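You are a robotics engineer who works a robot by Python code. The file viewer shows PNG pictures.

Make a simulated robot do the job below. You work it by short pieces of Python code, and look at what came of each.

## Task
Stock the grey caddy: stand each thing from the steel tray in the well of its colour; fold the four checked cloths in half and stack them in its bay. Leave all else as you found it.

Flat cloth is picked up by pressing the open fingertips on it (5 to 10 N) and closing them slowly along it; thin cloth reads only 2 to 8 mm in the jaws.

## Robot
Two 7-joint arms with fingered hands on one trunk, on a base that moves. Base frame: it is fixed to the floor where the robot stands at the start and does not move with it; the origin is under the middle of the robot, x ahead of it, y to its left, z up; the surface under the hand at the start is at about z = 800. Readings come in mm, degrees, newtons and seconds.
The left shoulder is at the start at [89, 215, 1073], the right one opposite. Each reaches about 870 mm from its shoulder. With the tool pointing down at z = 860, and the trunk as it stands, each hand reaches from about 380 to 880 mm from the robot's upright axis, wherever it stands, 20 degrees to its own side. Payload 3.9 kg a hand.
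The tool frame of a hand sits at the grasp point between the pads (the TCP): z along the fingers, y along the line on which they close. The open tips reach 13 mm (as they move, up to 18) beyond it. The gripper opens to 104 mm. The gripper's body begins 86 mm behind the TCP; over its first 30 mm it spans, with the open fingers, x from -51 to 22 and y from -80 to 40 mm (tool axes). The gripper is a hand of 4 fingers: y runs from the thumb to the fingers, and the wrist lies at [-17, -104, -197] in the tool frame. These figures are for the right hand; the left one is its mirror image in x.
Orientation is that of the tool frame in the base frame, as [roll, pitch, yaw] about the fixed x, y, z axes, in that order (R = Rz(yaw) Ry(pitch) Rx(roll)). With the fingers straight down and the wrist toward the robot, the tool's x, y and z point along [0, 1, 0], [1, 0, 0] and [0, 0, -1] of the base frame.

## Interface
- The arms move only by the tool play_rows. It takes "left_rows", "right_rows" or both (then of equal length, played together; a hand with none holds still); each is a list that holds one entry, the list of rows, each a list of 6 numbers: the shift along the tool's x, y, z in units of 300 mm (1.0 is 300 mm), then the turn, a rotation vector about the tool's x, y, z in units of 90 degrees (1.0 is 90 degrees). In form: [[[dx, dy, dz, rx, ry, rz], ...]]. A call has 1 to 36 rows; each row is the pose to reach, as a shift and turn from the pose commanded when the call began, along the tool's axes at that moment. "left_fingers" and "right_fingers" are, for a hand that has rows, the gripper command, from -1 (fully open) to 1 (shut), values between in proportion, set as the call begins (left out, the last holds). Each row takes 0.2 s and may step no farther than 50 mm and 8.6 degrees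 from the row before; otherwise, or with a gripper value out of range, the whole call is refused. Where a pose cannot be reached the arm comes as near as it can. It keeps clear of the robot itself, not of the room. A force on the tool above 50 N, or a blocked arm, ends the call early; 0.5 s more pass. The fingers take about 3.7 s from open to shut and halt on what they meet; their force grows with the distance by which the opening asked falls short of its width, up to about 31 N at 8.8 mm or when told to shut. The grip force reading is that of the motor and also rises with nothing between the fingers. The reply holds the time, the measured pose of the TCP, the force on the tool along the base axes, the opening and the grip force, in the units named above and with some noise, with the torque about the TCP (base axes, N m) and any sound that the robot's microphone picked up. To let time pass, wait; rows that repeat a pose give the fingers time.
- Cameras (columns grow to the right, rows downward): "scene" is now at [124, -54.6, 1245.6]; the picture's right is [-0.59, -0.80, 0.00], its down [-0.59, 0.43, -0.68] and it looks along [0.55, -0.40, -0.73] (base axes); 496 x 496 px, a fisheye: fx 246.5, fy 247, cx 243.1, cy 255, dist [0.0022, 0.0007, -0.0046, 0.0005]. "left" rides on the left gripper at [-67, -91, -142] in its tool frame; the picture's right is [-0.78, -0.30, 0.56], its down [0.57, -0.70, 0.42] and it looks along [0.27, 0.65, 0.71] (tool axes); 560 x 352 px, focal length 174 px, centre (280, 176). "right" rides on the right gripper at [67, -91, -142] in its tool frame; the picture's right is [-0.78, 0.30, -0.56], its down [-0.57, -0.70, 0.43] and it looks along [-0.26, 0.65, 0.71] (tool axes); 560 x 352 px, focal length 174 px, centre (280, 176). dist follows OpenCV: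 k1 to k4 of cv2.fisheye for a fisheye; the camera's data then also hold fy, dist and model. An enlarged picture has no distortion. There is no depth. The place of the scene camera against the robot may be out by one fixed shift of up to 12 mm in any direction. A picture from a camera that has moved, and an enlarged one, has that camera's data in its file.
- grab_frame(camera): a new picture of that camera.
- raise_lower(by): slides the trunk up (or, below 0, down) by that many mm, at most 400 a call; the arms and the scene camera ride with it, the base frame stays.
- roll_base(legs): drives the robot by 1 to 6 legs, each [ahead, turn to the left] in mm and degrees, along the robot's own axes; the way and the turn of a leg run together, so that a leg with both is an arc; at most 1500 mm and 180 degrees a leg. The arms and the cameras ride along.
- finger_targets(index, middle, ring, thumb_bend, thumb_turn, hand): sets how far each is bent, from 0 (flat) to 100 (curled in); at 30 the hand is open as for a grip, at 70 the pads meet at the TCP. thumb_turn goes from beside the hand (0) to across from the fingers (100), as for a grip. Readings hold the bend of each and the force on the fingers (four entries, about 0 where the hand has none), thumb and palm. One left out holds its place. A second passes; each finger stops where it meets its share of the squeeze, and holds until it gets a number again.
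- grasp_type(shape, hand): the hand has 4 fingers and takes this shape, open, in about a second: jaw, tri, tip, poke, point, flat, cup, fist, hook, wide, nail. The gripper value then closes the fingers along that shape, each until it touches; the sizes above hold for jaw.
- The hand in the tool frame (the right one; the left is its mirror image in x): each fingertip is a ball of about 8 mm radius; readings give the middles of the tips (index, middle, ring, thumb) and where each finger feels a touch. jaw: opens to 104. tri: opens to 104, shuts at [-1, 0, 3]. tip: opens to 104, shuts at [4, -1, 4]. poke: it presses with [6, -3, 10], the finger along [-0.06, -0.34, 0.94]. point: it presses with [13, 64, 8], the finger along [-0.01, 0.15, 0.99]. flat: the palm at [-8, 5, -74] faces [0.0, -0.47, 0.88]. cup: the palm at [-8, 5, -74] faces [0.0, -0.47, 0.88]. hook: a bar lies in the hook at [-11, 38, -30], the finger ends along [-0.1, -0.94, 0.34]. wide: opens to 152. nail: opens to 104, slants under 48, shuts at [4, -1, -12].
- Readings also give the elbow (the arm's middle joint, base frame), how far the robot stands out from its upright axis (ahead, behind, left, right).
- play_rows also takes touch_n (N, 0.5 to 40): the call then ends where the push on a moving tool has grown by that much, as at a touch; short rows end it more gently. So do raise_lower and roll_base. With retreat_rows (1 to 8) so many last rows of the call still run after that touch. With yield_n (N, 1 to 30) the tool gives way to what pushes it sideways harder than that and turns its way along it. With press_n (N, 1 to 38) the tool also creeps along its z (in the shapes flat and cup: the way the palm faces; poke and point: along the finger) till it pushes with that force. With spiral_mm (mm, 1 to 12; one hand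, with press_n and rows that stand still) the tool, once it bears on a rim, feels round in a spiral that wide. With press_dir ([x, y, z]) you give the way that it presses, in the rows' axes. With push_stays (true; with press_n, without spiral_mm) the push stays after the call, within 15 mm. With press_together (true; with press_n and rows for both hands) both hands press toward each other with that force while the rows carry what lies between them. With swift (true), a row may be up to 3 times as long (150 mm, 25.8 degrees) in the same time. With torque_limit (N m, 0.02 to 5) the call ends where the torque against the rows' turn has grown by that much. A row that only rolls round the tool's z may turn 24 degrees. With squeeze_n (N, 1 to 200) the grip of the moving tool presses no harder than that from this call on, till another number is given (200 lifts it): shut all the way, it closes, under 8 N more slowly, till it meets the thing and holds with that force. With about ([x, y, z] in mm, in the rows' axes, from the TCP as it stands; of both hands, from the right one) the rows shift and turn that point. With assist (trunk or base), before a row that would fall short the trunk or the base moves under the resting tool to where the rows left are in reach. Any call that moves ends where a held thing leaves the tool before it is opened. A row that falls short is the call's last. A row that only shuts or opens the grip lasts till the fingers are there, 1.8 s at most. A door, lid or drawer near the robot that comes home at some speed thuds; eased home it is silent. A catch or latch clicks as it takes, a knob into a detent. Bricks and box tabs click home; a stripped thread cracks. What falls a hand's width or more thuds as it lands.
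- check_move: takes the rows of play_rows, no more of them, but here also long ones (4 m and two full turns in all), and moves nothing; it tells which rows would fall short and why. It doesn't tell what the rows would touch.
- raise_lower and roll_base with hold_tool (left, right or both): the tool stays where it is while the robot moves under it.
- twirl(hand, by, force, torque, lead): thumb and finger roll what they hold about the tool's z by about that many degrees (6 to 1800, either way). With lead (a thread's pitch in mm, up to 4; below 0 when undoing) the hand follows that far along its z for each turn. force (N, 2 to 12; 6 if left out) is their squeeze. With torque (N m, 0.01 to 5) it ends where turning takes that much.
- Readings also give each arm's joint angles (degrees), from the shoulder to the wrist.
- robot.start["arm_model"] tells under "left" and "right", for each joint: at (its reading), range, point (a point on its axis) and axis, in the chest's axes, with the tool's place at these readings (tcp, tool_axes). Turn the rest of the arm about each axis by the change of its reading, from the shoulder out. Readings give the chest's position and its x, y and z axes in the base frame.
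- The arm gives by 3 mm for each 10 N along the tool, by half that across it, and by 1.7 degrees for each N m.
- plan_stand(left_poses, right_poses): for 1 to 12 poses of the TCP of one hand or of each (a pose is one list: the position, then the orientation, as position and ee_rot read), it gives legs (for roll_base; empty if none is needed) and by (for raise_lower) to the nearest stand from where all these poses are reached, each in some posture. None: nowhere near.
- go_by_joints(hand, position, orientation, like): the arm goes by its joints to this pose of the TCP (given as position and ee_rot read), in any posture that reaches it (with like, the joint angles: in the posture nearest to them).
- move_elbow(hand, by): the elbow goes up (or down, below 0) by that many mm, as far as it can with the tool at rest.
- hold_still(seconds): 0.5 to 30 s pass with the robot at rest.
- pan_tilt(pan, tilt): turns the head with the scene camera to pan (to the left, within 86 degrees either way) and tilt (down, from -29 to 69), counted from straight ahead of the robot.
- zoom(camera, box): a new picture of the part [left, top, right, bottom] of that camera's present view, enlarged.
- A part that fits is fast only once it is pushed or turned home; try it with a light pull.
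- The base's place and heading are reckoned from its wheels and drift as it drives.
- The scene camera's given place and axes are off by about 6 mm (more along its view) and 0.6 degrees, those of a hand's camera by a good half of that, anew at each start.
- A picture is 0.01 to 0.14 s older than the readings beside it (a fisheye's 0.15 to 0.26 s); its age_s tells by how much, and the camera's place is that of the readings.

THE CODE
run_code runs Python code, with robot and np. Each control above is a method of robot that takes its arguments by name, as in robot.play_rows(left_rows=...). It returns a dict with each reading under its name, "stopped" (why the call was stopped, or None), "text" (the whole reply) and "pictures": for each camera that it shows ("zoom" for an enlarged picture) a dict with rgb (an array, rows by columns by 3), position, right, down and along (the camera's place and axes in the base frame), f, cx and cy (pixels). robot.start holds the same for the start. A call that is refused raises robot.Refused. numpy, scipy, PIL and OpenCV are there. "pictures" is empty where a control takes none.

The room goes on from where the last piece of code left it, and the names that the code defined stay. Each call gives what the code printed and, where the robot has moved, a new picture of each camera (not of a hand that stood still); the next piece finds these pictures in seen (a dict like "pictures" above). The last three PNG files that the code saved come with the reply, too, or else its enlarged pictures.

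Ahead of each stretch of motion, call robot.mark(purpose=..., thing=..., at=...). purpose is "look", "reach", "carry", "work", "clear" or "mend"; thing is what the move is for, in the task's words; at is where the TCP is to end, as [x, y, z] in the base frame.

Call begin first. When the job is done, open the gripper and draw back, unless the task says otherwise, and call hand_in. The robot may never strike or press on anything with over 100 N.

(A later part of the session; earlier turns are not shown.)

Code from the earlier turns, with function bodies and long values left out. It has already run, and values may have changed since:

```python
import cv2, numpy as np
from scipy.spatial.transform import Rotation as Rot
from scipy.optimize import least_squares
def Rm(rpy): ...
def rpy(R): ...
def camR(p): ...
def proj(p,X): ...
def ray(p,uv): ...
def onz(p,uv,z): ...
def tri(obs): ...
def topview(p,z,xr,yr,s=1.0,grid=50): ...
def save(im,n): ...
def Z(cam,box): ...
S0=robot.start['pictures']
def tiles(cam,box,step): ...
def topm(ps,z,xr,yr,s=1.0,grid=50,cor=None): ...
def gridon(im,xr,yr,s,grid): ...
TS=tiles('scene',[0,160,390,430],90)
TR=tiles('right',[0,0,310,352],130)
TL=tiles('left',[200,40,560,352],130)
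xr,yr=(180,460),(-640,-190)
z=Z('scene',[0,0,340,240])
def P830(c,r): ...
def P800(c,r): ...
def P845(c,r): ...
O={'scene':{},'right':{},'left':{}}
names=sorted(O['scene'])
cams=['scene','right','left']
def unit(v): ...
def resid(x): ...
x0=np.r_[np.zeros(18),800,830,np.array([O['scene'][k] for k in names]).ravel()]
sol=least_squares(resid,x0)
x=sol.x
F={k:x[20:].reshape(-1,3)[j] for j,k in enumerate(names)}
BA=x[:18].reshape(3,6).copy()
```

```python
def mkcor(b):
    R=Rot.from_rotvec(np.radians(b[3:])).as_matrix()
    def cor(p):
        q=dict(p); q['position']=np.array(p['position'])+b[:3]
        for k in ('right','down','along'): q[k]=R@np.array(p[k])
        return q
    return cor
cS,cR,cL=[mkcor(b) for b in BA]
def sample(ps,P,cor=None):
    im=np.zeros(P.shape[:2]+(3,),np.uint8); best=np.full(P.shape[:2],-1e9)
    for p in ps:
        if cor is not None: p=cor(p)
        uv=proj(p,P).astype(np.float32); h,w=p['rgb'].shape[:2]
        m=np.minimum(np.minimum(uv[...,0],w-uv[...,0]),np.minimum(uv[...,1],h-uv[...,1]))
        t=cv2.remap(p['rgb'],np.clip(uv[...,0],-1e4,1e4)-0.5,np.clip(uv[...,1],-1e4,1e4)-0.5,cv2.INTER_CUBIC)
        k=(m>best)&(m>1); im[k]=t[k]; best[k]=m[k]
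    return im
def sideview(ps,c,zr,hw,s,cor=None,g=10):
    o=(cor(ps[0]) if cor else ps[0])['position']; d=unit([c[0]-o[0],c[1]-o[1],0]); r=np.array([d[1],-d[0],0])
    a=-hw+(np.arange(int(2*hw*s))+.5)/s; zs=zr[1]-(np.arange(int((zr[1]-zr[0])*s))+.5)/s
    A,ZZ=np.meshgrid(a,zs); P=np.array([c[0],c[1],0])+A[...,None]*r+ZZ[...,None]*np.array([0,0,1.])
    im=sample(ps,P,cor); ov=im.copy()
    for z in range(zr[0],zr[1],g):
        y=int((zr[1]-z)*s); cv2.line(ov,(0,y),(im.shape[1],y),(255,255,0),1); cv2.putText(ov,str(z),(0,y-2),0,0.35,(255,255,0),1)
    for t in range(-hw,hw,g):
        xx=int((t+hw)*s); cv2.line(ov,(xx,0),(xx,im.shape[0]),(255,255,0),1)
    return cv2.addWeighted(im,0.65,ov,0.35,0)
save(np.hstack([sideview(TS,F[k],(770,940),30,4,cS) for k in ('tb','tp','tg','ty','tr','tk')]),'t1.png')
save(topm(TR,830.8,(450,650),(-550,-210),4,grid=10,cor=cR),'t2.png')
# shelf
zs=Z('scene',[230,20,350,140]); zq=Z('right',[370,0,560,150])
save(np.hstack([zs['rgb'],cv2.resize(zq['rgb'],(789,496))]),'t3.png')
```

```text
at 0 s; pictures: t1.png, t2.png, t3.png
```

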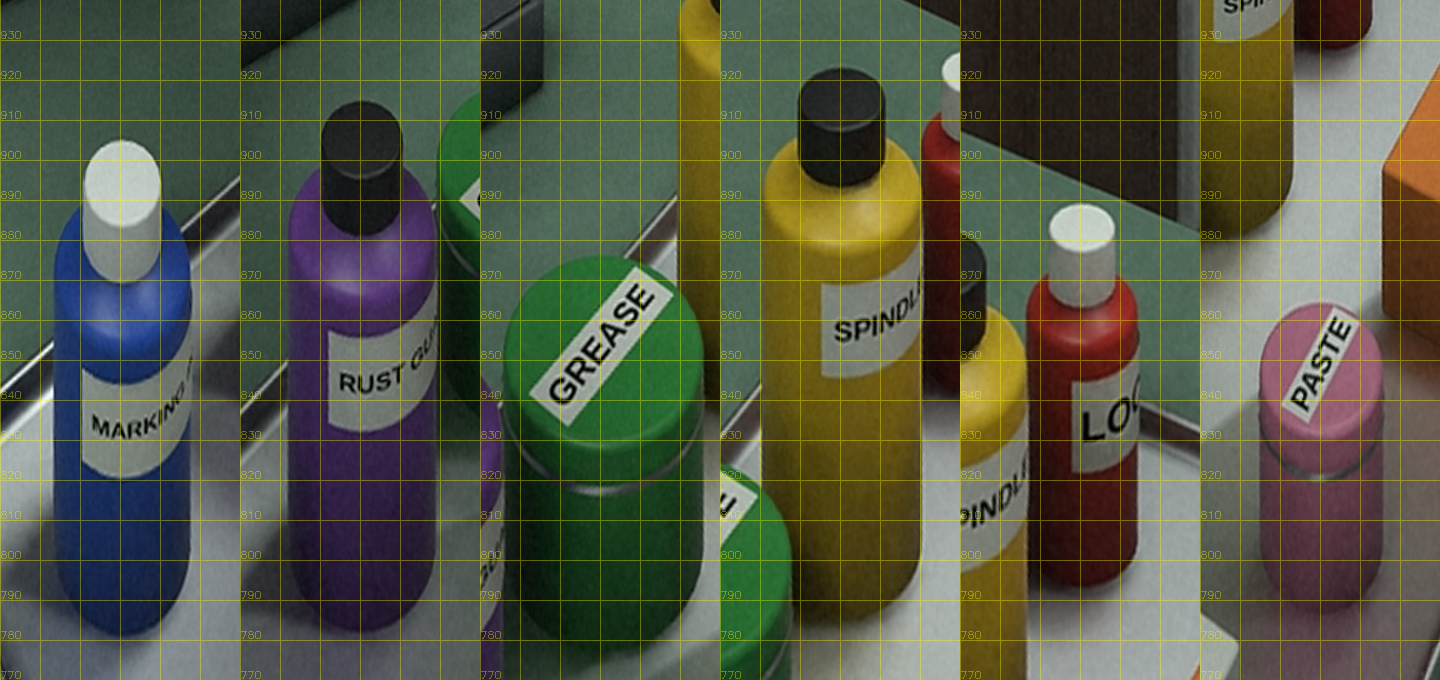

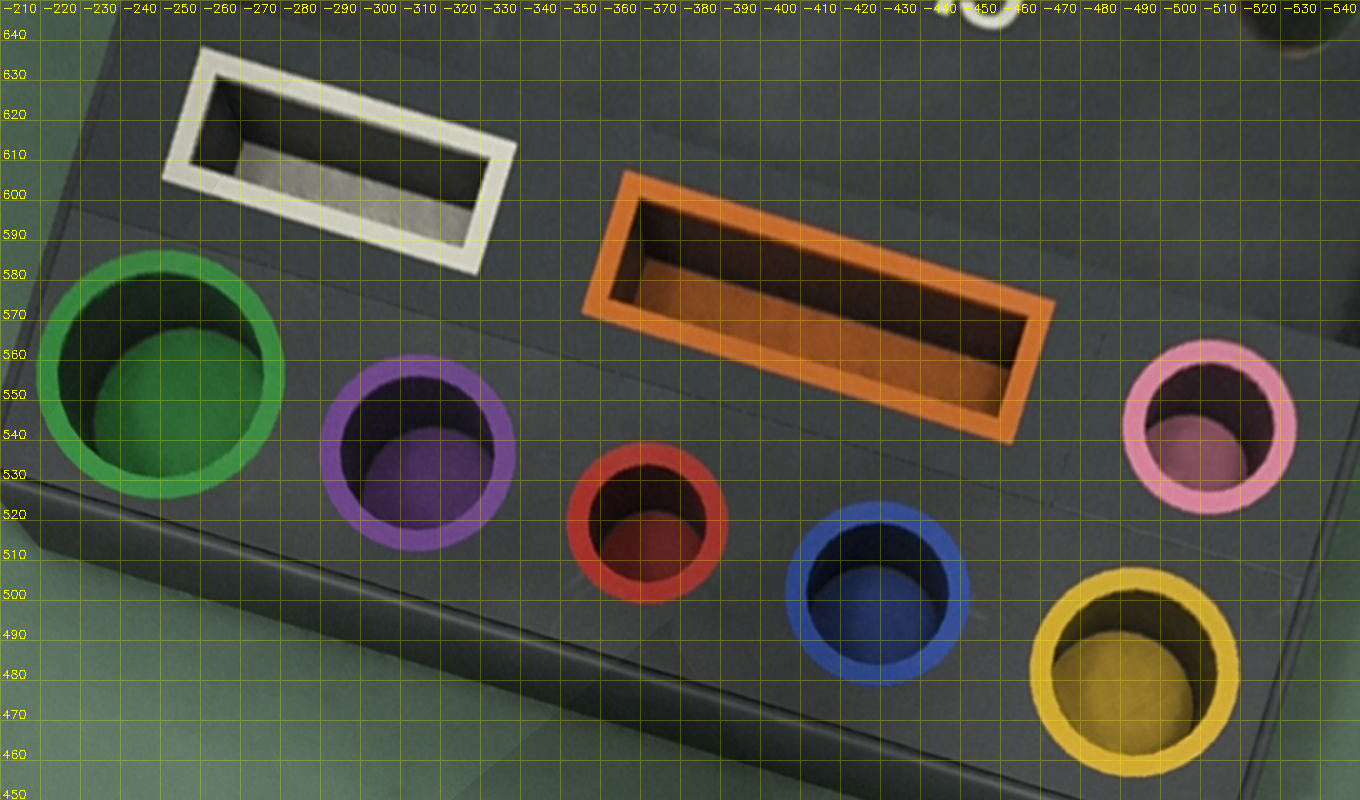

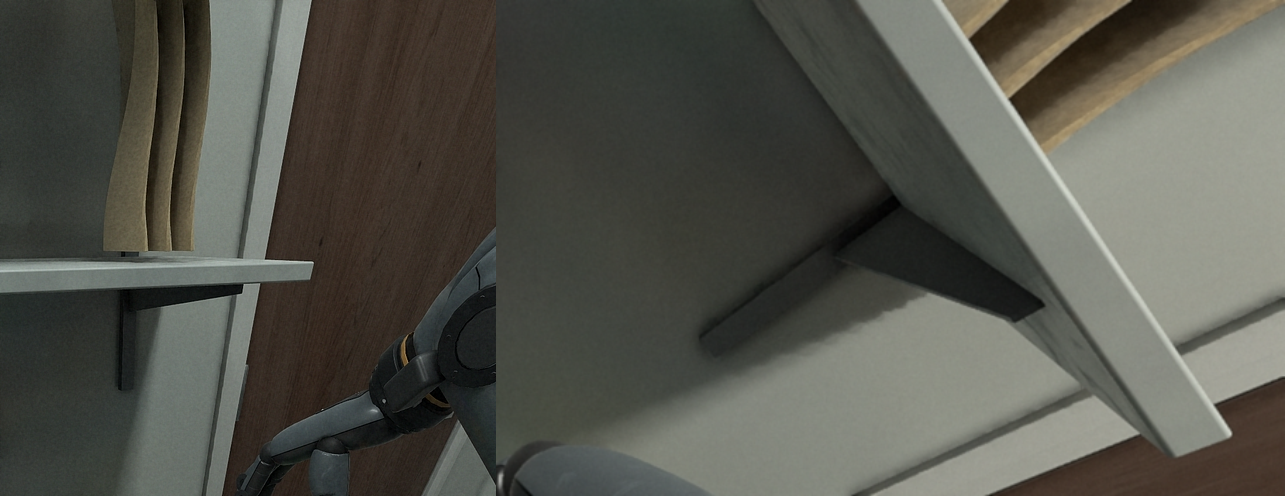

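```python
k=560/789
def q(c,r): return ((c-496)*k,r*k)
print('shelf top corner',tri([(cS(zs),(313,262)),(cR(zq),q(1232,435))]))
print('shelf bottom corner',tri([(cS(zs),(311,280)),(cR(zq),q(1174,457))]))
print('bracket tip',tri([(cS(zs),(242,293)),(cR(zq),q(1012,321))]))
print('bracket bottom',tri([(cS(zs),(120,390)),(cR(zq),q(700,338))]))
print(robot.check_move.__doc__)
LAST=dict(robot.start)
def upd(r):
    global LAST
    LAST.update({k:v for k,v in r.items() if k!='pictures'}); return r
def pose(h): return np.array(LAST[h+'_position'],float),Rm(LAST[h+'_ee_rot'])
def Rd(yaw,tilt=0,side=0):
    # fingers down, tool y (thumb->fingers) heading 'yaw' in the base; tilt>0 leans the finger tips forward
    R=Rm([180,0,90+yaw]); return R@Rot.from_rotvec(np.radians([-tilt,0,0])).as_matrix()@Rot.from_rotvec(np.radians([0,side,0])).as_matrix()
print(Rd(0),Rd(0,20))
def torows(h,poses,base=None):
    p0,R0=base if base is not None else pose(h)
    return [[list(map(float,np.r_[R0.T@(p-p0)/300,Rot.from_matrix(R0.T@R).as_rotvec()/(np.pi/2)])) for p,R in poses]]
r=robot.check_move(right_rows=torows('right',[(np.array([272,-395,900.]),Rd(-7)),(np.array([272,-395,840.]),Rd(-7)),(np.array([283,-308,838.]),Rd(-7)),(np.array([360,-277,860.]),Rd(-7)),(np.array([610,-295,840.]),Rd(-17)),(np.array([543,-512,840.]),Rd(-17))]))
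print(r['text'])
```

```text
shelf top corner (array([ 581.56, -689.46, 1240.7 ]), [0.1, 0.1])
shelf bottom corner (array([ 574.82, -683.51, 1225.91]), [0.5, 0.5])
bracket tip (array([ 618.06, -619.25, 1215.31]), [0.5, 0.5])
bracket bottom (array([ 879.  , -649.4 , 1081.37]), [0.1, 0.1])
None
[[ 0.  1.  0.]
 [ 1. -0. -0.]
 [ 0.  0. -1.]] [[ 0.    0.94  0.34]
 [ 1.   -0.   -0.  ]
 [ 0.    0.34 -0.94]]
right hand would fall short: row 1, 2, 3, 4, 5 (row 1: joint 4 at its end (1 is at the shoulder); short by 109.0 mm and 3.0 degrees; another posture of the arm reaches the last pose; with assist the robot looks for a place from which the rows are in reach)
right fingertips at the last pose, as now bent (base frame): [[603.0, -517.0, 837.0], [597.0, -540.0, 836.0], [589.0, -562.0, 840.0], [486.0, -494.0, 839.0]]
at 0 s; pictures: scene
```

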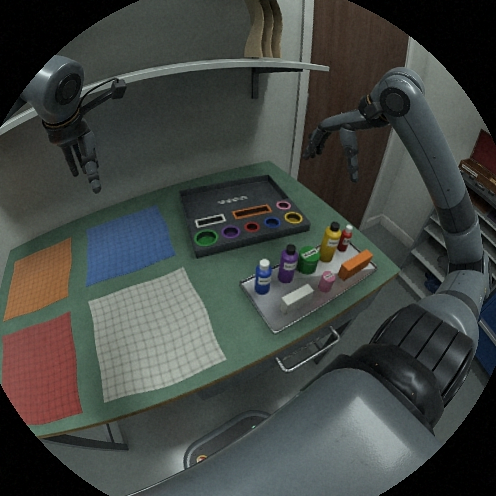

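```python
def PO(p,R): return [float(v) for v in np.r_[p,rpy(R)]]
ps=[([272,-395,900.],-7),([272,-395,840.],-7),([283,-308,838.],-7),([283,-308,890.],-7),([360,-277,860.],-7),([360,-277,960.],-7),([610,-295,840.],-17),([543,-512,840.],-17),([259,-500,838.],-7),([259,-500,900.],-7)]
r=robot.plan_stand(right_poses=[PO(p,Rd(y)) for p,y in ps]); print(r['text'])
AM=robot.start['arm_model']
def fk(h,q,full=False):
    m=AM[h]; R=np.eye(3); t=np.zeros(3); pts=[]
    for i in range(7):
        a=unit(m['axis'][i]); p=np.array(m['point'][i]); pts.append(R@p+t)
        Ri=Rot.from_rotvec(a*np.radians(q[i]-m['at'][i])).as_matrix()
        t=R@(p-Ri@p)+t; R=R@Ri
    T=np.array(m['tool_axes']).T
    if full: return R@np.array(m['tcp'])+t,R@T,np.array(pts)
    return R@np.array(m['tcp'])+t,R@T
def ik(h,p,R,chest,q0,w=0.02):
    cp,cR_=chest; pl=cR_.T@(np.array(p)-cp); Rl=cR_.T@R; rg=np.array(AM[h]['range'])
    def f(q):
        a,b=fk(h,q); return np.r_[a-pl,Rot.from_matrix(b@Rl.T).as_rotvec()*200,w*(q-q0)]
    s=least_squares(f,np.clip(q0,rg[:,0]+3.1,rg[:,1]-3.1),bounds=(rg[:,0]+3,rg[:,1]-3),max_nfev=60)
    return s.x,np.linalg.norm(s.fun[:3]),np.degrees(np.linalg.norm(s.fun[3:6])/200)
def chest_at(x,y,hd,z): return np.array([x,y,z]),Rm([0,0,hd])
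for st in [(0,0,0,1046),(0,0,0,1146),(0,0,0,1246),(0,0,0,1296),(0,0,0,1346),(-120,0,0,1046),(-100,0,0,1146)]:
    q=np.array(AM['right']['at']); print(st)
    for p,y in ps:
        q,e,er=ik('right',p,Rd(y),chest_at(*st),q); print('   ',p,np.round(q),round(e,1),round(er,1),np.round(fk('right',q,True)[2][3]+chest_at(*st)[0]))
```

```text
legs: [[0.0, -90.0], [-75.0, 0.0], [0.0, 90.0]]
by: 0.0
(0, 0, 0, 1046)
    [272, -395, 900.0] [-63.  60.  73. 141. 101. -75.  14.] 47.8 15.6 [-117. -455. 1030.]
    [272, -395, 840.0] [-63.  56.  59. 141.  92. -66.   9.] 50.1 16.1 [-127. -445. 1013.]
    [283, -308, 838.0] [-63.  80.  56. 141.  94. -63.  29.] 75.6 24.6 [ -39. -495. 1075.]
    [283, -308, 890.0] [-63.  81.  71. 141. 104. -74.  32.] 73.3 23.9 [ -35. -496. 1085.]
    [360, -277, 860.0] [-63. 104.  61. 141.  82. -62.  57.] 53.0 16.2 [  65. -500. 1133.]
    [360, -277, 960.0] [-63. 100.  85. 141.  99. -78.  55.] 40.4 13.1 [  45. -499. 1137.]
    [610, -295, 840.0] [-63. 140.  47. 110.  65. -43.  88.] 0.0 0.0 [ 218. -421. 1184.]
    [543, -512, 840.0] [-63. 112.  43. 105.  74. -36.  51.] 0.0 0.0 [ 102. -493. 1143.]
    [259, -500, 838.0] [-63.  43.  60. 141.  82. -65.  -0.] 10.3 3.1 [-164. -398.  980.]
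    [259, -500, 900.0] [-63.  46.  73. 141.  91. -72.   3.] 9.4 3.0 [-158. -412.  994.]
(0, 0, 0, 1146)
    [272, -395, 900.0] [-63.  54.  48. 141.  83. -59.   8.] 49.1 14.9 [-133. -437. 1102.]
    [272, -395, 840.0] [-63.  51.  30. 141.  60. -47.  13.] 44.3 9.5 [-143. -424. 1086.]
    [283, -308, 838.0] [-63.  88.  -5. 141. -29. -40. 107.] 62.7 6.9 [ -21. -501. 1170.]
    [283, -308, 890.0] [-63.  77.  -0. 141. -27. -33.  98.] 99.2 12.6 [ -63. -486. 1143.]
    [360, -277, 860.0] [-63. 108.  14. 141.   0. -37. 108.] 45.7 5.5 [  74. -502. 1222.]
    [360, -277, 960.0] [-63. 104.  61. 141.  82. -62.  57.] 53.0 16.2 [  65. -500. 1233.]
    [610, -295, 840.0] [-63. 144.  30. 111.  39. -27. 114.] 34.6 4.0 [ 228. -414. 1281.]
    [543, -512, 840.0] [-62. 131.  13.  97.  37.  -9. 101.] 0.0 0.0 [ 174. -460. 1265.]
    [259, -500, 838.0] [-63.  41.  45. 119. -98.  49. 156.] 0.0 0.0 [-167. -389. 1068.]
    [259, -500, 900.0] [-63.  41.  56. 123. -95.  58. 159.] 0.0 0.0 [-169. -390. 1072.]
(0, 0, 0, 1246)
    [272, -395, 900.0] [-63.  49.  14. 141.  29. -39.  29.] 31.8 1.9 [-150. -412. 1175.]
    [272, -395, 840.0] [-61.  42.   5. 138.  17. -37.  28.] 0.0 0.0 [-164. -382. 1148.]
    [283, -308, 838.0] [-56.  51. -13. 141.  -9. -43.  55.] 0.1 0.0 [-134. -416. 1148.]
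    [283, -308, 890.0] [-63.  99.  -8. 141. -29. -43. 116.] 25.1 2.5 [  26. -506. 1297.]
    [360, -277, 860.0] [-63. 144.   2. 135. -17. -44. 154.] 4.0 0.6 [ 220. -425. 1375.]
    [360, -277, 960.0] [-21. 144. -29. 141. -32. -22. 166.] 18.6 6.8 [ 144. -410. 1454.]
    [610, -295, 840.0] [-63. 144.  20. 111.  16. -21. 137.] 105.9 5.9 [ 226. -418. 1378.]
    [543, -512, 840.0] [-63. 144.   1.  94. -19. -10. 169.] 63.7 5.8 [ 220. -425. 1375.]
    [259, -500, 838.0] [  74.  127. -144.  113.  -82.  -11.  169.] 5.2 4.1 [   4. -484. 1342.]
    [259, -500, 900.0] [  76.  144. -143.  125.  -15.    1.   92.] 3.8 2.1 [ -70. -445. 1347.]
(0, 0, 0, 1296)
    [272, -395, 900.0] [-59.  30.   9. 141.  23. -45.  13.] 0.0 0.0 [-172. -338. 1163.]
    [272, -395, 840.0] [-54.  27.   3. 131.  19. -40.  11.] 0.0 0.0 [-160. -325. 1137.]
    [283, -308, 838.0] [-53.  15. -10. 134.  -0. -44.  14.] 0.0 0.0 [-159. -263. 1110.]
    [283, -308, 890.0] [-56.  56. -13. 141. -11. -43.  61.] 0.1 0.0 [-123. -432. 1211.]
    [360, -277, 860.0] [-32.  50. -25. 131.  -7. -53.  57.] 0.0 0.0 [ -52. -428. 1126.]
    [360, -277, 960.0] [-44. 144. -12. 141. -18. -38. 155.] 6.4 1.5 [ 194. -416. 1467.]
    [610, -295, 840.0] [-63. 144.  17. 111.   9. -20. 143.] 145.8 6.0 [ 225. -419. 1428.]
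    [543, -512, 840.0] [-63. 144.  -0.  97. -19. -12. 169.] 106.2 6.1 [ 219. -425. 1425.]
    [259, -500, 838.0] [-63.  70.   6. 102. -64.   4. 133.] 0.1 0.0 [ -88. -473. 1276.]
    [259, -500, 900.0] [-63.  49.  29. 110. -97.  31. 153.] 0.0 0.0 [-149. -415. 1229.]
(0, 0, 0, 1346)
    [272, -395, 900.0] [-53.  19.   6. 133.  23. -45.   2.] 0.0 0.0 [-159. -292. 1169.]
    [272, -395, 840.0] [-49.  17.   3. 123.  21. -38.  -1.] 0.0 0.0 [-144. -284. 1150.]
    [283, -308, 838.0] [-50.   4.  -7. 125.   3. -40.   1.] 0.0 0.0 [-140. -213. 1137.]
    [283, -308, 890.0] [-52.   5.  -7. 135.   3. -47.   2.] 0.0 0.0 [-152. -216. 1148.]
    [360, -277, 860.0] [-37.  -0.  -9. 123.  -6. -51.   6.] 0.0 0.0 [ -82. -206. 1096.]
    [360, -277, 960.0] [-36.   1. -10. 139.  -5. -68.   6.] 0.0 0.0 [ -80. -212. 1094.]
    [610, -295, 840.0] [ 12.   5.  -2.  75. -10. -53.  27.] 0.0 0.0 [ 162. -245. 1070.]
    [543, -512, 840.0] [  5.  25.  10.  75.  21. -48.   5.] 0.0 0.0 [ 127. -347. 1089.]
    [259, -500, 838.0] [-37.   9.  27. 113.  44. -53. -32.] 0.0 0.0 [ -96. -267. 1107.]
    [259, -500, 900.0] [-40.  10.  30. 123.  44. -60. -26.] 0.0 0.0 [-109. -272. 1117.]
(-120, 0, 0, 1046)
    [272, -395, 900.0] [-63.  81.  63. 141.  77. -61.  39.] 12.5 3.7 [-156. -496. 1080.]
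    [272, -395, 840.0] [-63.  81.  49. 141.  64. -53.  43.] 13.3 3.3 [-155. -497. 1073.]
    [283, -308, 838.0] [-63. 101.  50. 141.  64. -53.  63.] 31.0 7.6 [ -67. -503. 1123.]
    [283, -308, 890.0] [-63.  99.  63. 141.  77. -62.  56.] 28.6 8.5 [ -77. -502. 1124.]
    [360, -277, 860.0] [-63. 113.  53. 139.  55. -53.  78.] 0.0 0.0 [ -14. -490. 1149.]
    [360, -277, 960.0] [-53. 109.  65. 137.  77. -65.  66.] 0.0 0.0 [ -28. -492. 1151.]
    [610, -295, 840.0] [-63. 144.  43.  99.  63. -28.  89.] 64.4 10.1 [ 110. -409. 1185.]
    [543, -512, 840.0] [-63. 144.  30.  80. 107. -21.  41.] 11.7 2.3 [ 108. -414. 1181.]
    [259, -500, 838.0] [-63.  70.  52. 133.  71. -51.  23.] 0.0 0.0 [-198. -480. 1046.]
    [259, -500, 900.0] [-61.  70.  63. 133.  80. -61.  21.] 0.0 0.0 [-195. -481. 1047.]
(-100, 0, 0, 1146)
    [272, -395, 900.0] [  22.  -20.   45.  141.   -9. -112.  -40.] 3.3 1.0 [  89. -136.  894.]
    [272, -395, 840.0] [  2. -20.  35. 140.   2. -98. -33.] 0.0 0.0 [   5. -140.  870.]
    [283, -308, 838.0] [-12. -20.   7. 141. -10. -91. -17.] 9.2 2.0 [ -52. -128.  872.]
    [283, -308, 890.0] [   4.  -20.   13.  141.  -16. -106.  -20.] 17.4 5.0 [  16. -130.  874.]
    [360, -277, 860.0] [  1. -20.   6. 132. -17. -92. -12.] 0.0 0.0 [   4. -127.  874.]
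    [360, -277, 960.0] [  19.  -16.   10.  136.  -20. -112.  -12.] 0.0 0.0 [  84. -142.  889.]
    [610, -295, 840.0] [ 40.  -1.  16.  73. -15. -74.  13.] 0.0 0.0 [ 182. -201.  940.]
    [543, -512, 840.0] [ 35.  17.  31.  74.   3. -76.  -8.] 0.0 0.0 [ 168. -301.  941.]
    [259, -500, 838.0] [   1.    0.   48.  129.   23. -100.  -31.] 0.0 0.0 [  -3. -246.  858.]
    [259, -500, 900.0] [   6.    6.   49.  133.   24. -110.  -26.] 0.0 0.0 [  23. -276.  865.]
at 0 s; pictures: scene
```

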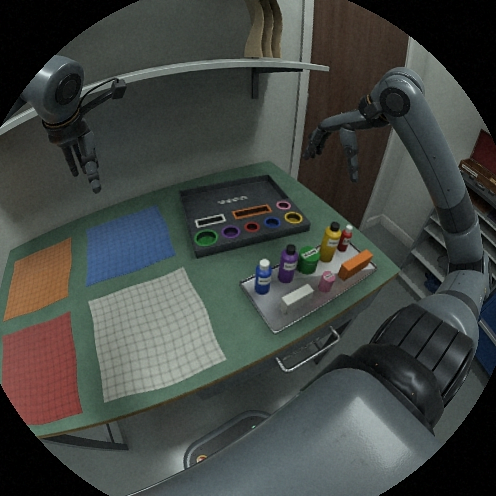

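```python
def show(r,hs=('right',)):
    print('t',r.get('time_s'),'stopped:',r.get('stopped'))
    for h in hs:
        print(h,'pos',r[h+'_position'],'rot',r[h+'_ee_rot'],'F',r[h+'_ft_force'],'T',r[h+'_ft_torque'],'w',r[h+'_grip_width'],'gf',r[h+'_finger_force'])
        print('   tips',r[h+'_fingertips'],'ff',r[h+'_finger forces'],'q',r[h+'_joint angles'],'elbow',r[h+'_elbow'])
robot.mark(purpose='reach',thing='things on the steel tray',at=[386,-468,1043])
r=upd(robot.raise_lower(by=320,hold_tool='both')); print(r['text'])
```

```text
time_s: 5.2
left_position: [604.7, -43.5, 1076.0]
left_ee_rot: [180.0, 0.1, 90.1]
left_ft_force: [0.1, 0.2, -0.1]
left_ft_torque: [-0.03, 0.01, -0.02]
left_grip_width: 103.6
left_finger_force: 0.1
left_shape: jaw
left_bend: [30.0, 30.0, 30.0, 30.0, 98.0]
left_finger forces: [0.0, 0.0, 0.0, 0.1, 0.0, 0.1]
left_fingertips: [[-11.6, 58.9, 3.0], [11.0, 60.7, 3.8], [34.9, 59.8, 0.5], [0.1, -60.0, 1.0]]
left_joint angles: [86.1, 33.7, -85.7, 81.5, -123.7, 64.1, -103.1]
left_elbow: [376.1, 273.8, 1383.0]
right_position: [386.7, -467.8, 1042.1]
right_ee_rot: [-179.9, -0.4, 89.9]
right_ft_force: [-0.1, 0.1, -0.2]
right_ft_torque: [-0.01, -0.03, -0.02]
right_grip_width: 103.6
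right_finger_force: 0.1
right_shape: jaw
right_bend: [30.0, 30.0, 30.0, 30.0, 98.0]
right_finger forces: [0.1, 0.0, 0.1, 0.0, 0.0, 0.0]
right_fingertips: [[11.2, 59.4, 2.6], [-10.5, 60.2, 4.9], [-35.0, 59.9, -0.2], [-0.3, -60.1, 0.8]]
right_joint angles: [-35.6, 46.2, 23.0, 129.2, 51.0, -60.9, 5.8]
right_elbow: [-62.9, -430.0, 1207.0]
trunk travel left (down, up): [-819.0, 121.0]
robot x, y, heading: [0.6, -3.4, -0.1]
stands out: [680.0, 240.0, 340.0, 520.0]
chest position: [0.2, -0.0, 1365.4]
chest axes: [[1.0, 0.0, -0.0001], [0.0, 1.0, 0.0001], [0.0001, -0.0001, 1.0]]
head pan, tilt: [-36.4, 47.1]
at 5 s; pictures: scene
```

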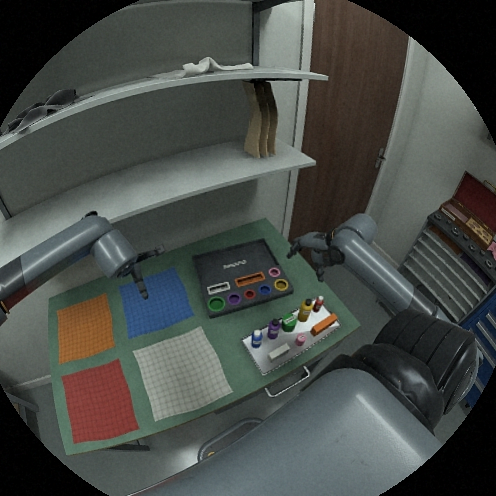

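```python
TS2=tiles('scene',[190,235,345,375],82)
print(len(TS2),TS2[0]['position'])
def marks(im,xr,yr,s,pts,col=(255,0,255)):
    for p in pts:
        c=(int(round((yr[1]-p[1])*s-.5)),int(round((xr[1]-p[0])*s-.5))); cv2.drawMarker(im,c,col,cv2.MARKER_CROSS,9,1)
    return im
xr,yr=(450,650),(-550,-210)
im=topm(TS2,830.8,xr,yr,3,grid=0,cor=cS); save(marks(im,xr,yr,3,[F[k] for k in F if k[0]=='w']),'t1.png')
xr,yr=(200,450),(-600,-210); im=topm(TS2,845,xr,yr,3,grid=0,cor=cS)
o=cS(TS2[0])['position']
save(marks(im,xr,yr,3,[o+(F[k]-o)*(845-o[2])/(F[k][2]-o[2]) for k in F if k[0]=='t']),'t2.png')
```

```text
9 [ 123.9  -54.6 1564.6]
at 5 s; pictures: t1.png, t2.png
```

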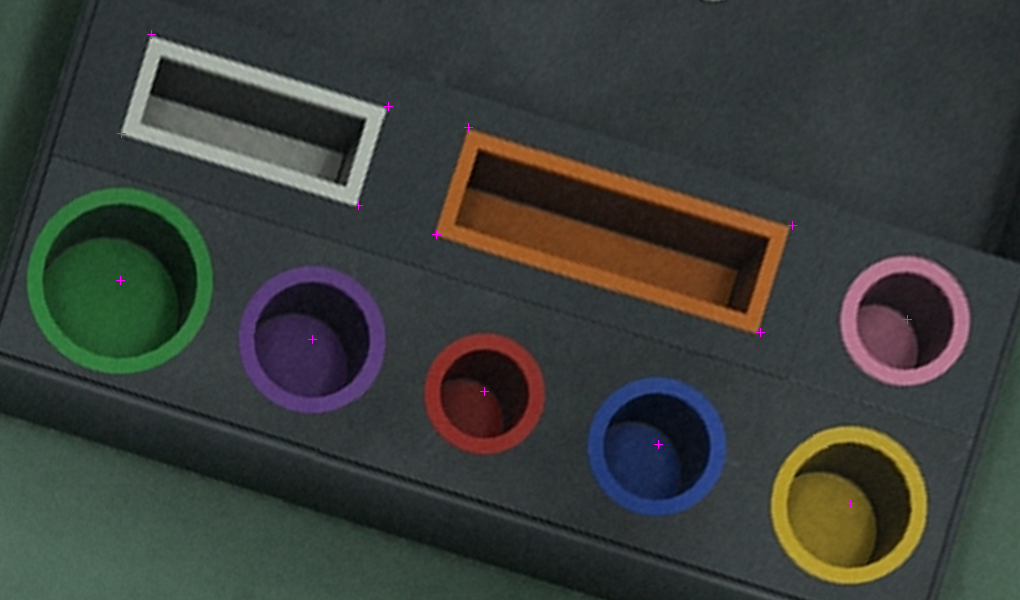

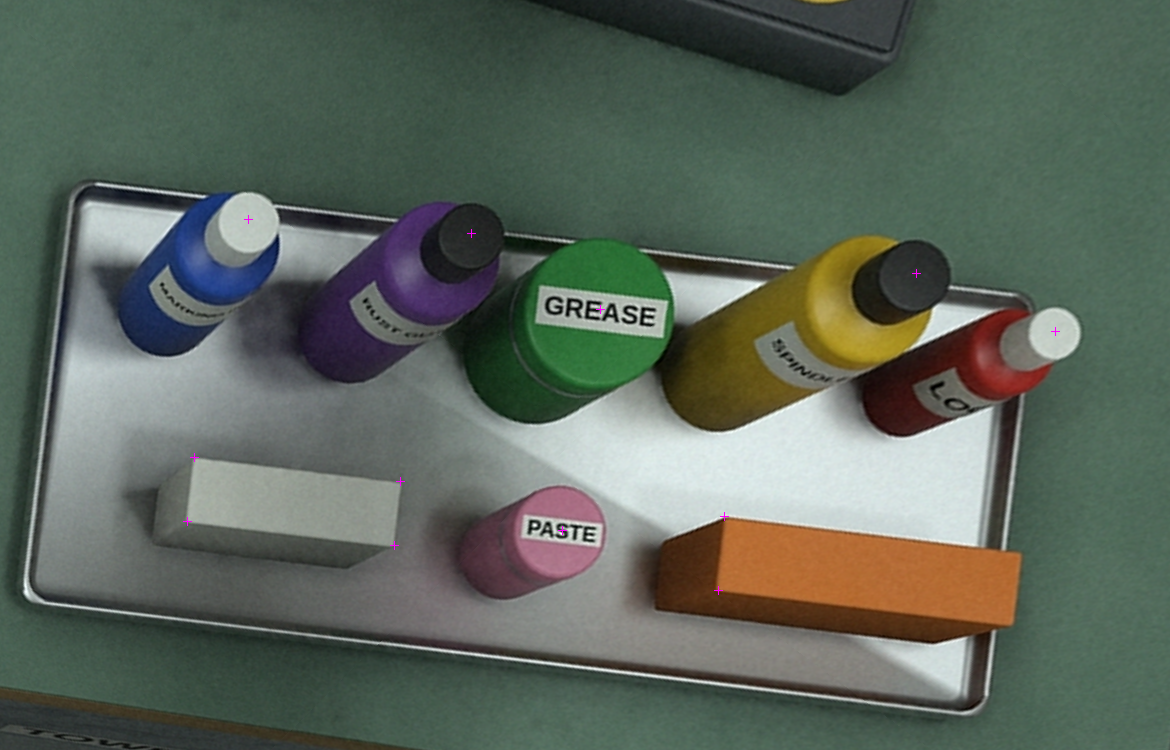

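```python
from scipy.interpolate import PchipInterpolator, CubicSpline
from scipy.spatial.transform import Slerp
def gv(w): return float(np.clip(1-2*w/104.,-1,1))
def curve(start,wps,blend=25):
    # polyline through the way points with rounded corners; returns dense positions and rotations
    P=[np.array(start[0],float)]+[np.array(w[0],float) for w in wps]; Rs=[start[1]]+[w[1] for w in wps]
    n=len(P); L=[np.linalg.norm(P[i+1]-P[i]) for i in range(n-1)]
    us=[0.]; pts=[P[0]]
    def line(a,ua,b,ub):
        for t in np.linspace(0,1,21)[1:]: pts.append(a+(b-a)*t); us.append(ua+(ub-ua)*t)
    cur,uc=P[0],0.
    for i in range(1,n-1):
        b=wps[i-1][2] if len(wps[i-1])>2 else blend
        f0=min(b/max(L[i-1],1e-6),0.95 if i==1 else 0.49); f1=min(b/max(L[i],1e-6),0.95 if i==n-2 else 0.49)
        f0=max(f0,1e-3); f1=max(f1,1e-3)
        a=P[i]+(P[i-1]-P[i])*f0; c=P[i]+(P[i+1]-P[i])*f1
        line(cur,uc,a,i-f0)
        for t in np.linspace(0,1,21)[1:]:
            pts.append((1-t)**2*a+2*t*(1-t)*P[i]+t*t*c); us.append((1-t)**2*(i-f0)+2*t*(1-t)*i+t*t*(i+f1))
        cur,uc=c,i+f1
    line(cur,uc,P[-1],n-1)
    sl=Slerp(np.arange(n),Rot.from_matrix(np.array(Rs)))
    return np.array(pts),np.clip(np.array(us),0,n-1),sl
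def ease(n,ramp=3):
    w=np.array([min(1,(i+.7)/ramp,(n-1-i+.5)/ramp) for i in range(n)]); return np.cumsum(w)/w.sum()
def plan(start,wps,step=34,astep=6,n=None,blend=25,ramp=3):
    pts,us,sl=curve(start,wps,blend); Rr=sl(us)
    d=np.maximum(np.linalg.norm(np.diff(pts,axis=0),axis=1)/step,np.degrees((Rr[1:]*Rr[:-1].inv()).magnitude())/astep)+1e-9
    s=np.r_[0,np.cumsum(d)]
    if n is None:
        n=1
        while np.max(np.diff(np.r_[0,ease(n,ramp)]))*s[-1]>1: n+=1
    t=ease(n,ramp)*s[-1]
    pp=np.stack([np.interp(t,s,pts[:,k]) for k in range(3)],1); uu=np.interp(t,s,us)
    return [(pp[i],sl([uu[i]]).as_matrix()[0]) for i in range(n)]
CMD={'left':None,'right':None}
def base(h):
    p,R=pose(h)
    if CMD[h] is not None and np.linalg.norm(CMD[h][0]-p)<2.0 and np.degrees(Rot.from_matrix(CMD[h][1]@R.T).magnitude())<1.0: return CMD[h]
    return p,R
PIC={}
def play(paths,w=None,check=False,quiet=False,**kw):
    a=dict(kw)
    for h,ps in paths.items():
        a[h+'_rows']=torows(h,ps,base(h))
        ww=w.get(h) if isinstance(w,dict) else w
        if ww is not None: a[h+'_fingers']=gv(ww)
    if check:
        r=robot.check_move(**{k:v for k,v in a.items() if k.endswith('_rows')}); print(r['text']); return r
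    r=upd(robot.play_rows(**a)); PIC.update(r['pictures'])
    for h,ps in paths.items(): CMD[h]=ps[-1] if (r['stopped'] is None and 'press_n' not in kw) else None
    if not quiet: show(r,list(paths))
    return r
def go(h,wps,w=None,step=34,astep=6,n=None,blend=25,ramp=3,hold=0,**kw):
    ps=plan(base(h),wps,step,astep,n,blend,ramp); ps=ps+[ps[-1]]*hold
    return play({h:ps},w,**kw)
ITEM={'pink':dict(c=[272.3,-395.3],top=849,d=30,well=F['wk'][:2]),'yellow':dict(c=[336,-471.3],top=915,d=39,well=F['wy'][:2]),
 'red':dict(c=[328,-535.4],top=883,d=27.5,well=F['wr'][:2]),'blue':dict(c=[359.3,-276.6],top=894,d=33.5,well=F['wb'][:2]),
 'purple':dict(c=[351.4,-341.3],top=905,d=36.5,well=F['wp'][:2]),'green':dict(c=[344,-406],top=853.5,d=49,well=F['wg'][:2]),
 'white':dict(c=[282.8,-308.1],top=845,d=21.7,well=np.mean([F['ww%d'%i][:2] for i in (1,2,3,4)],0)),'orange':dict(c=[259.5,-499.7],top=845.5,d=24.3,well=np.mean([F['wo%d'%i][:2] for i in (1,2,3,4)],0))}
robot.mark(purpose='reach',thing='pink tin',at=[272,-394,844])
r=upd(robot.grasp_type(shape='tri',hand='right')); show(r)
go('right',[([280,-400,960],Rd(-10)),([272.5,-394,930],Rd(-10))],check=True)
```

```text
t 6.1 stopped: None
right pos [386.7, -467.8, 1042.5] rot [-179.9, -0.4, 89.9] F [-0.2, 0.0, -0.1] T [0.0, -0.04, -0.01] w 104.0 gf 0.0
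   tips [[11.2, 59.4, 2.6], [-10.5, 60.2, 4.9], [-30.3, -8.0, -47.1], [-0.3, -60.1, 0.8]] ff [0.0, 0.0, 0.1, 0.0, 0.1, 0.0] q [-35.6, 46.3, 23.1, 129.3, 51.0, -61.0, 5.9] elbow [-62.9, -430.0, 1207.0]
every row is in reach
right fingertips at the last pose, as now bent (base frame): [[332.0, -392.0, 927.0], [329.0, -415.0, 926.0], [259.0, -422.0, 978.0], [213.0, -384.0, 929.0]]
at 6 s; pictures: scene
```

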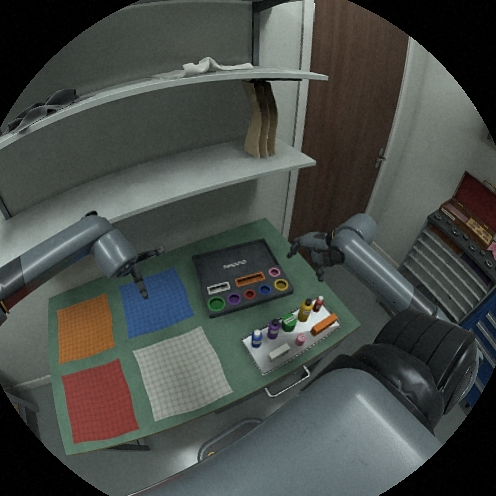

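```python
r=go('right',[([276,-397,965],Rd(0)),([272.3,-394.3,880],Rd(0))],w=54,blend=50)
```

```text
t 8.6 stopped: None
right pos [271.8, -394.2, 880.0] rot [-180.0, 0.1, 90.1] F [-0.2, -0.2, 0.1] T [0.02, -0.03, 0.01] w 52.8 gf 0.1
   tips [[10.4, 34.3, 3.6], [-11.1, 34.7, 4.2], [-30.5, -6.7, -52.9], [0.3, -36.0, 1.2]] ff [0.0, 0.1, 0.0, 0.1, 0.0, 0.1] q [-51.4, 25.6, 3.6, 126.2, 28.5, -38.0, -4.0] elbow [-150.9, -322.0, 1193.1]
at 9 s; pictures: scene, right
```

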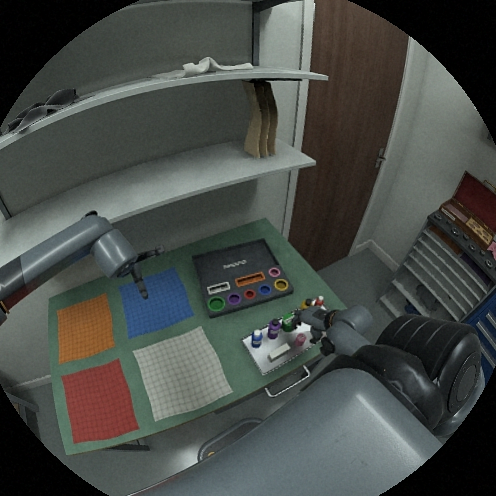

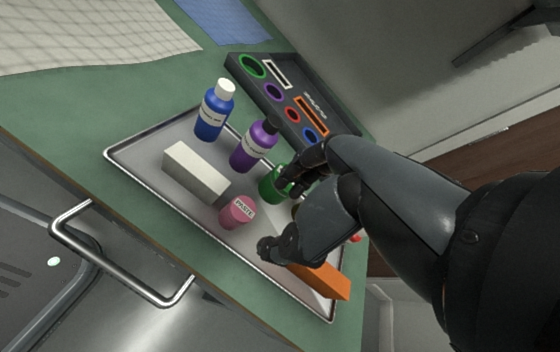

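```python
def tipsW(h):
    p,R=pose(h); return [p+R@np.array(t) for t in LAST[h+'_fingertips']]
def circ(c,r,z,n=60): 
    a=np.linspace(0,2*np.pi,n); return np.stack([c[0]+r*np.cos(a),c[1]+r*np.sin(a),np.full(n,z)],1)
def overlay(z,pts=(),balls=(),curves=(),k=2):
    im=cv2.resize(z['rgb'],None,fx=k,fy=k,interpolation=cv2.INTER_CUBIC)
    for p in pts:
        u=proj(z,p)*k
        if np.all(np.abs(u)<1e4): cv2.drawMarker(im,(int(u[0]),int(u[1])),(255,0,255),cv2.MARKER_CROSS,10,1)
    for p in balls:
        d=unit(p-z['position']); a=unit(np.cross(d,[0,0,1.])); b=np.cross(d,a); t=np.linspace(0,2*np.pi,40)
        u=proj(z,p+8*(np.cos(t)[:,None]*a+np.sin(t)[:,None]*b))*k; cv2.polylines(im,[np.round((u-.5)*16).astype(np.int32)],True,(0,255,255),1,cv2.LINE_AA,4)
    for c in curves:
        u=proj(z,c)*k; cv2.polylines(im,[np.round((u-.5)*16).astype(np.int32)],False,(255,255,0),1,cv2.LINE_AA,4)
    return im
def ZA(cam,X,half):
    p=robot.grab_frame(camera=cam)['pictures'][cam]; u=proj(p,X); W,H=(496,496) if cam=='scene' else (560,352)
    hx=half; hy=half if cam=='scene' else half*352/560
    l=np.clip(u[0]-hx,0,W-2*hx); t=np.clip(u[1]-hy,0,H-2*hy)
    return Z(cam,[l,t,l+2*hx,t+2*hy])
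zh=ZA('right',[290,-370,860],110)
T=[F[k] for k in F if k[0] in 'tw']
save(overlay(zh,T,tipsW('right'),[circ(ITEM['pink']['c'],15,849)]),'t1.png')
zs=cS(ZA('scene',[285,-395,870],42))
save(overlay(zs,T,tipsW('right'),[circ(ITEM['pink']['c'],15,849)]),'t2.png')
```

```text
at 9 s; pictures: t1.png, t2.png
```

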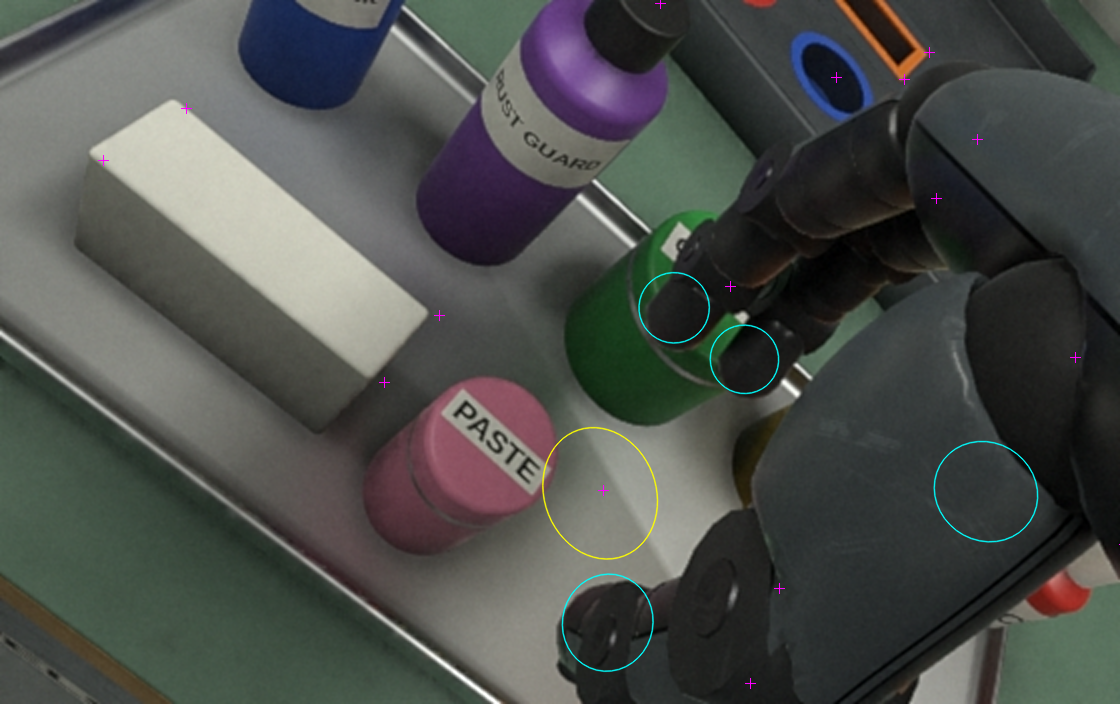

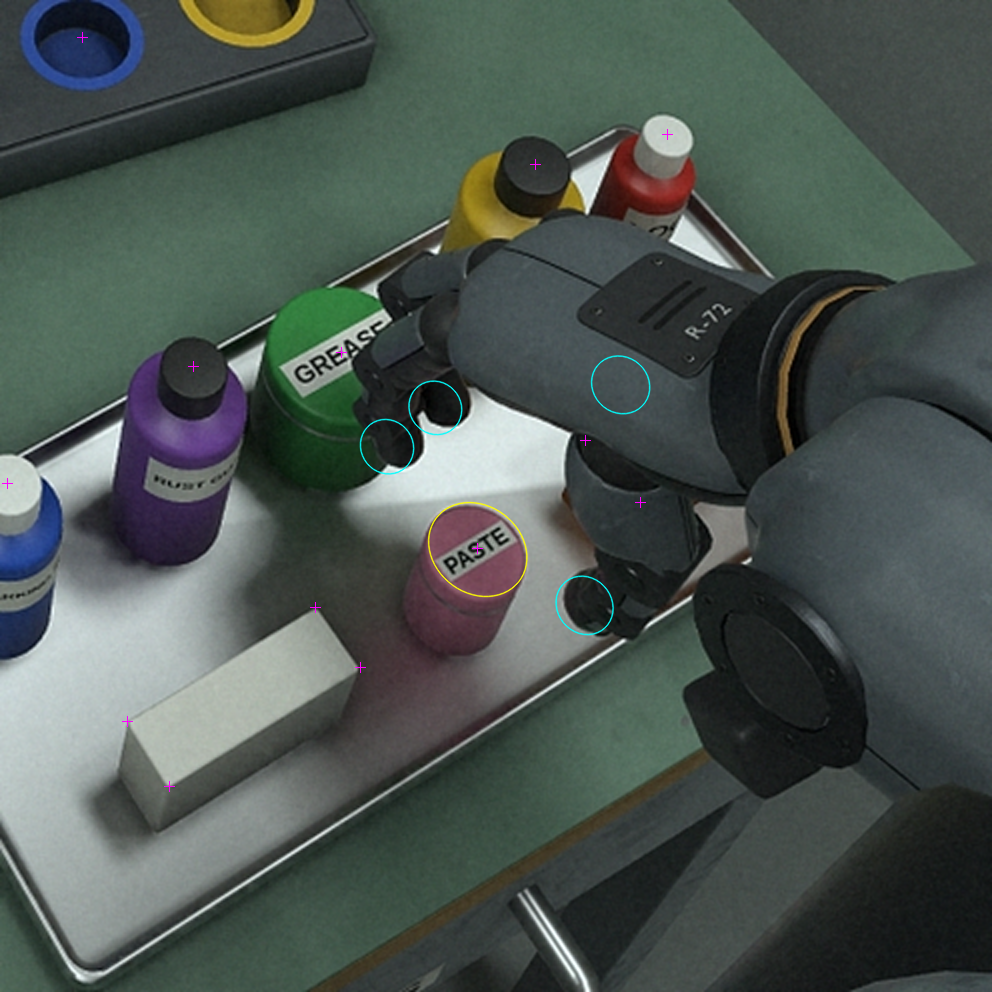

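```python
ph=robot.grab_frame(camera='right')['pictures']['right']
zh=ZA('right',[290,-370,860],130)
print({a:(b if a!='rgb' else b.shape) for a,b in zh.items()})
xr,yr=(200,420),(-580,-230)
a=topm([zh],849,xr,yr,2.5,grid=20)
zs=cS(ZA('scene',[285,-395,870],50))
b=topm([zs],849,xr,yr,2.5,grid=20)
save(a,'t1.png');save(b,'t2.png');save(cv2.resize(ph['rgb'],None,fx=2,fy=2,interpolation=cv2.INTER_CUBIC),'t3.png')
print(proj(ph,F['tk']))
```

```text
{'position': array([ 180.6, -327. , 1022.5]), 'right': array([ 0.3 , -0.77,  0.56]), 'down': array([-0.7 , -0.57, -0.42]), 'along': array([ 0.65, -0.27, -0.71]), 'f': 375.1, 'cx': 329.5, 'cy': 144.8, 'age_s': 0.049, 'rgb': (352, 560, 3)}
[265.55 217.91]
at 9 s; pictures: t1.png, t2.png, t3.png
```

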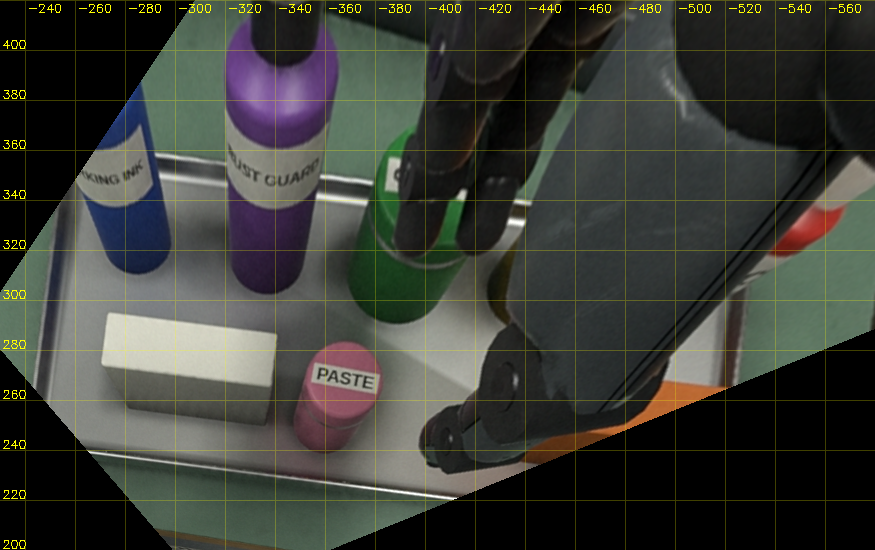

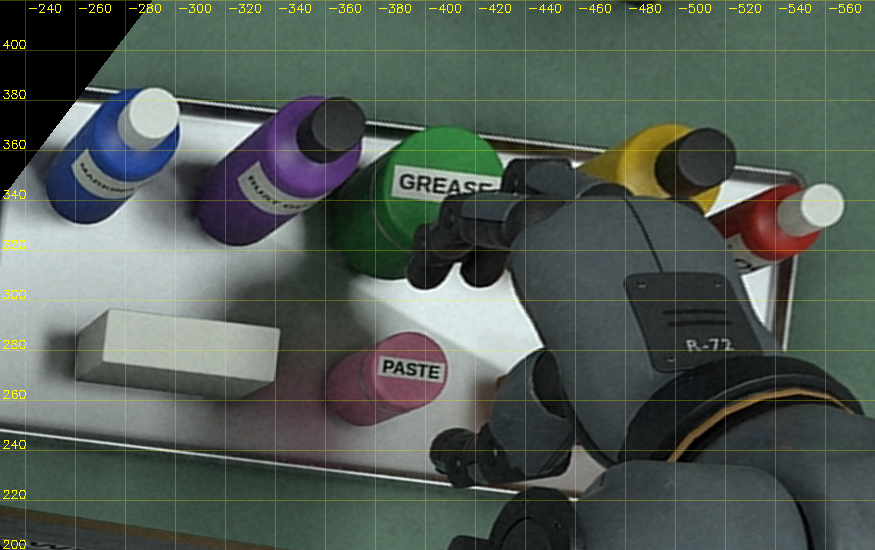

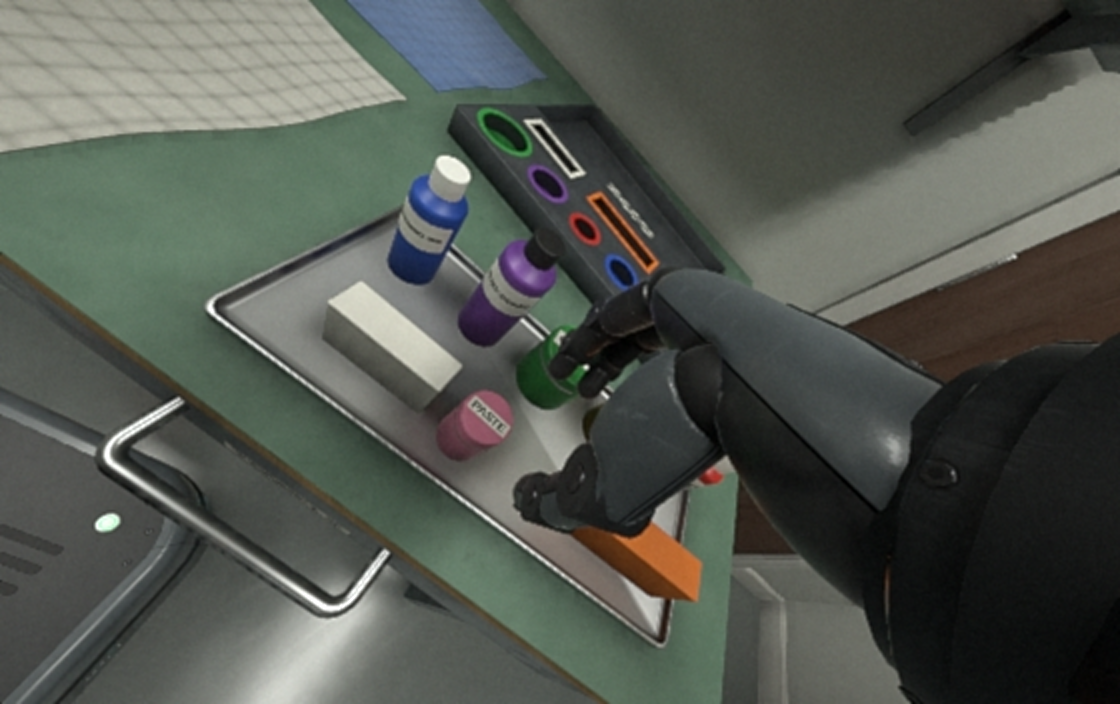

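```python
r=upd(robot.hold_still(seconds=0.5)); show(r); print(r['text'][-200:])
zh=ZA('right',[290,-370,860],130)
a=topm([zh],849,xr,yr,2.5,grid=20)
zs=cS(ZA('scene',[285,-395,870],50))
b=topm([zs],849,xr,yr,2.5,grid=20)
save(a,'t1.png');save(b,'t2.png')
```

```text
t 9.1 stopped: None
right pos [271.8, -394.3, 880.0] rot [-180.0, 0.0, 90.1] F [-0.2, -0.2, -0.1] T [0.03, -0.03, 0.01] w 52.8 gf 0.0
   tips [[10.4, 34.3, 3.6], [-11.1, 34.7, 4.2], [-30.5, -6.7, -52.9], [0.3, -36.0, 1.2]] ff [0.0, 0.0, 0.1, 0.0, 0.0, 0.0] q [-51.4, 25.6, 3.6, 126.2, 28.5, -38.0, -4.0] elbow [-150.9, -322.0, 1193.1]
.6, -3.4, -0.1]
stands out: [680.0, 240.0, 340.0, 450.0]
chest position: [0.2, -0.0, 1365.3]
chest axes: [[1.0, 0.0, -0.0001], [0.0, 1.0, 0.0001], [0.0001, -0.0001, 1.0]]
head pan, tilt: [-36.4, 47.1]
at 9 s; pictures: scene, t1.png, t2.png
```

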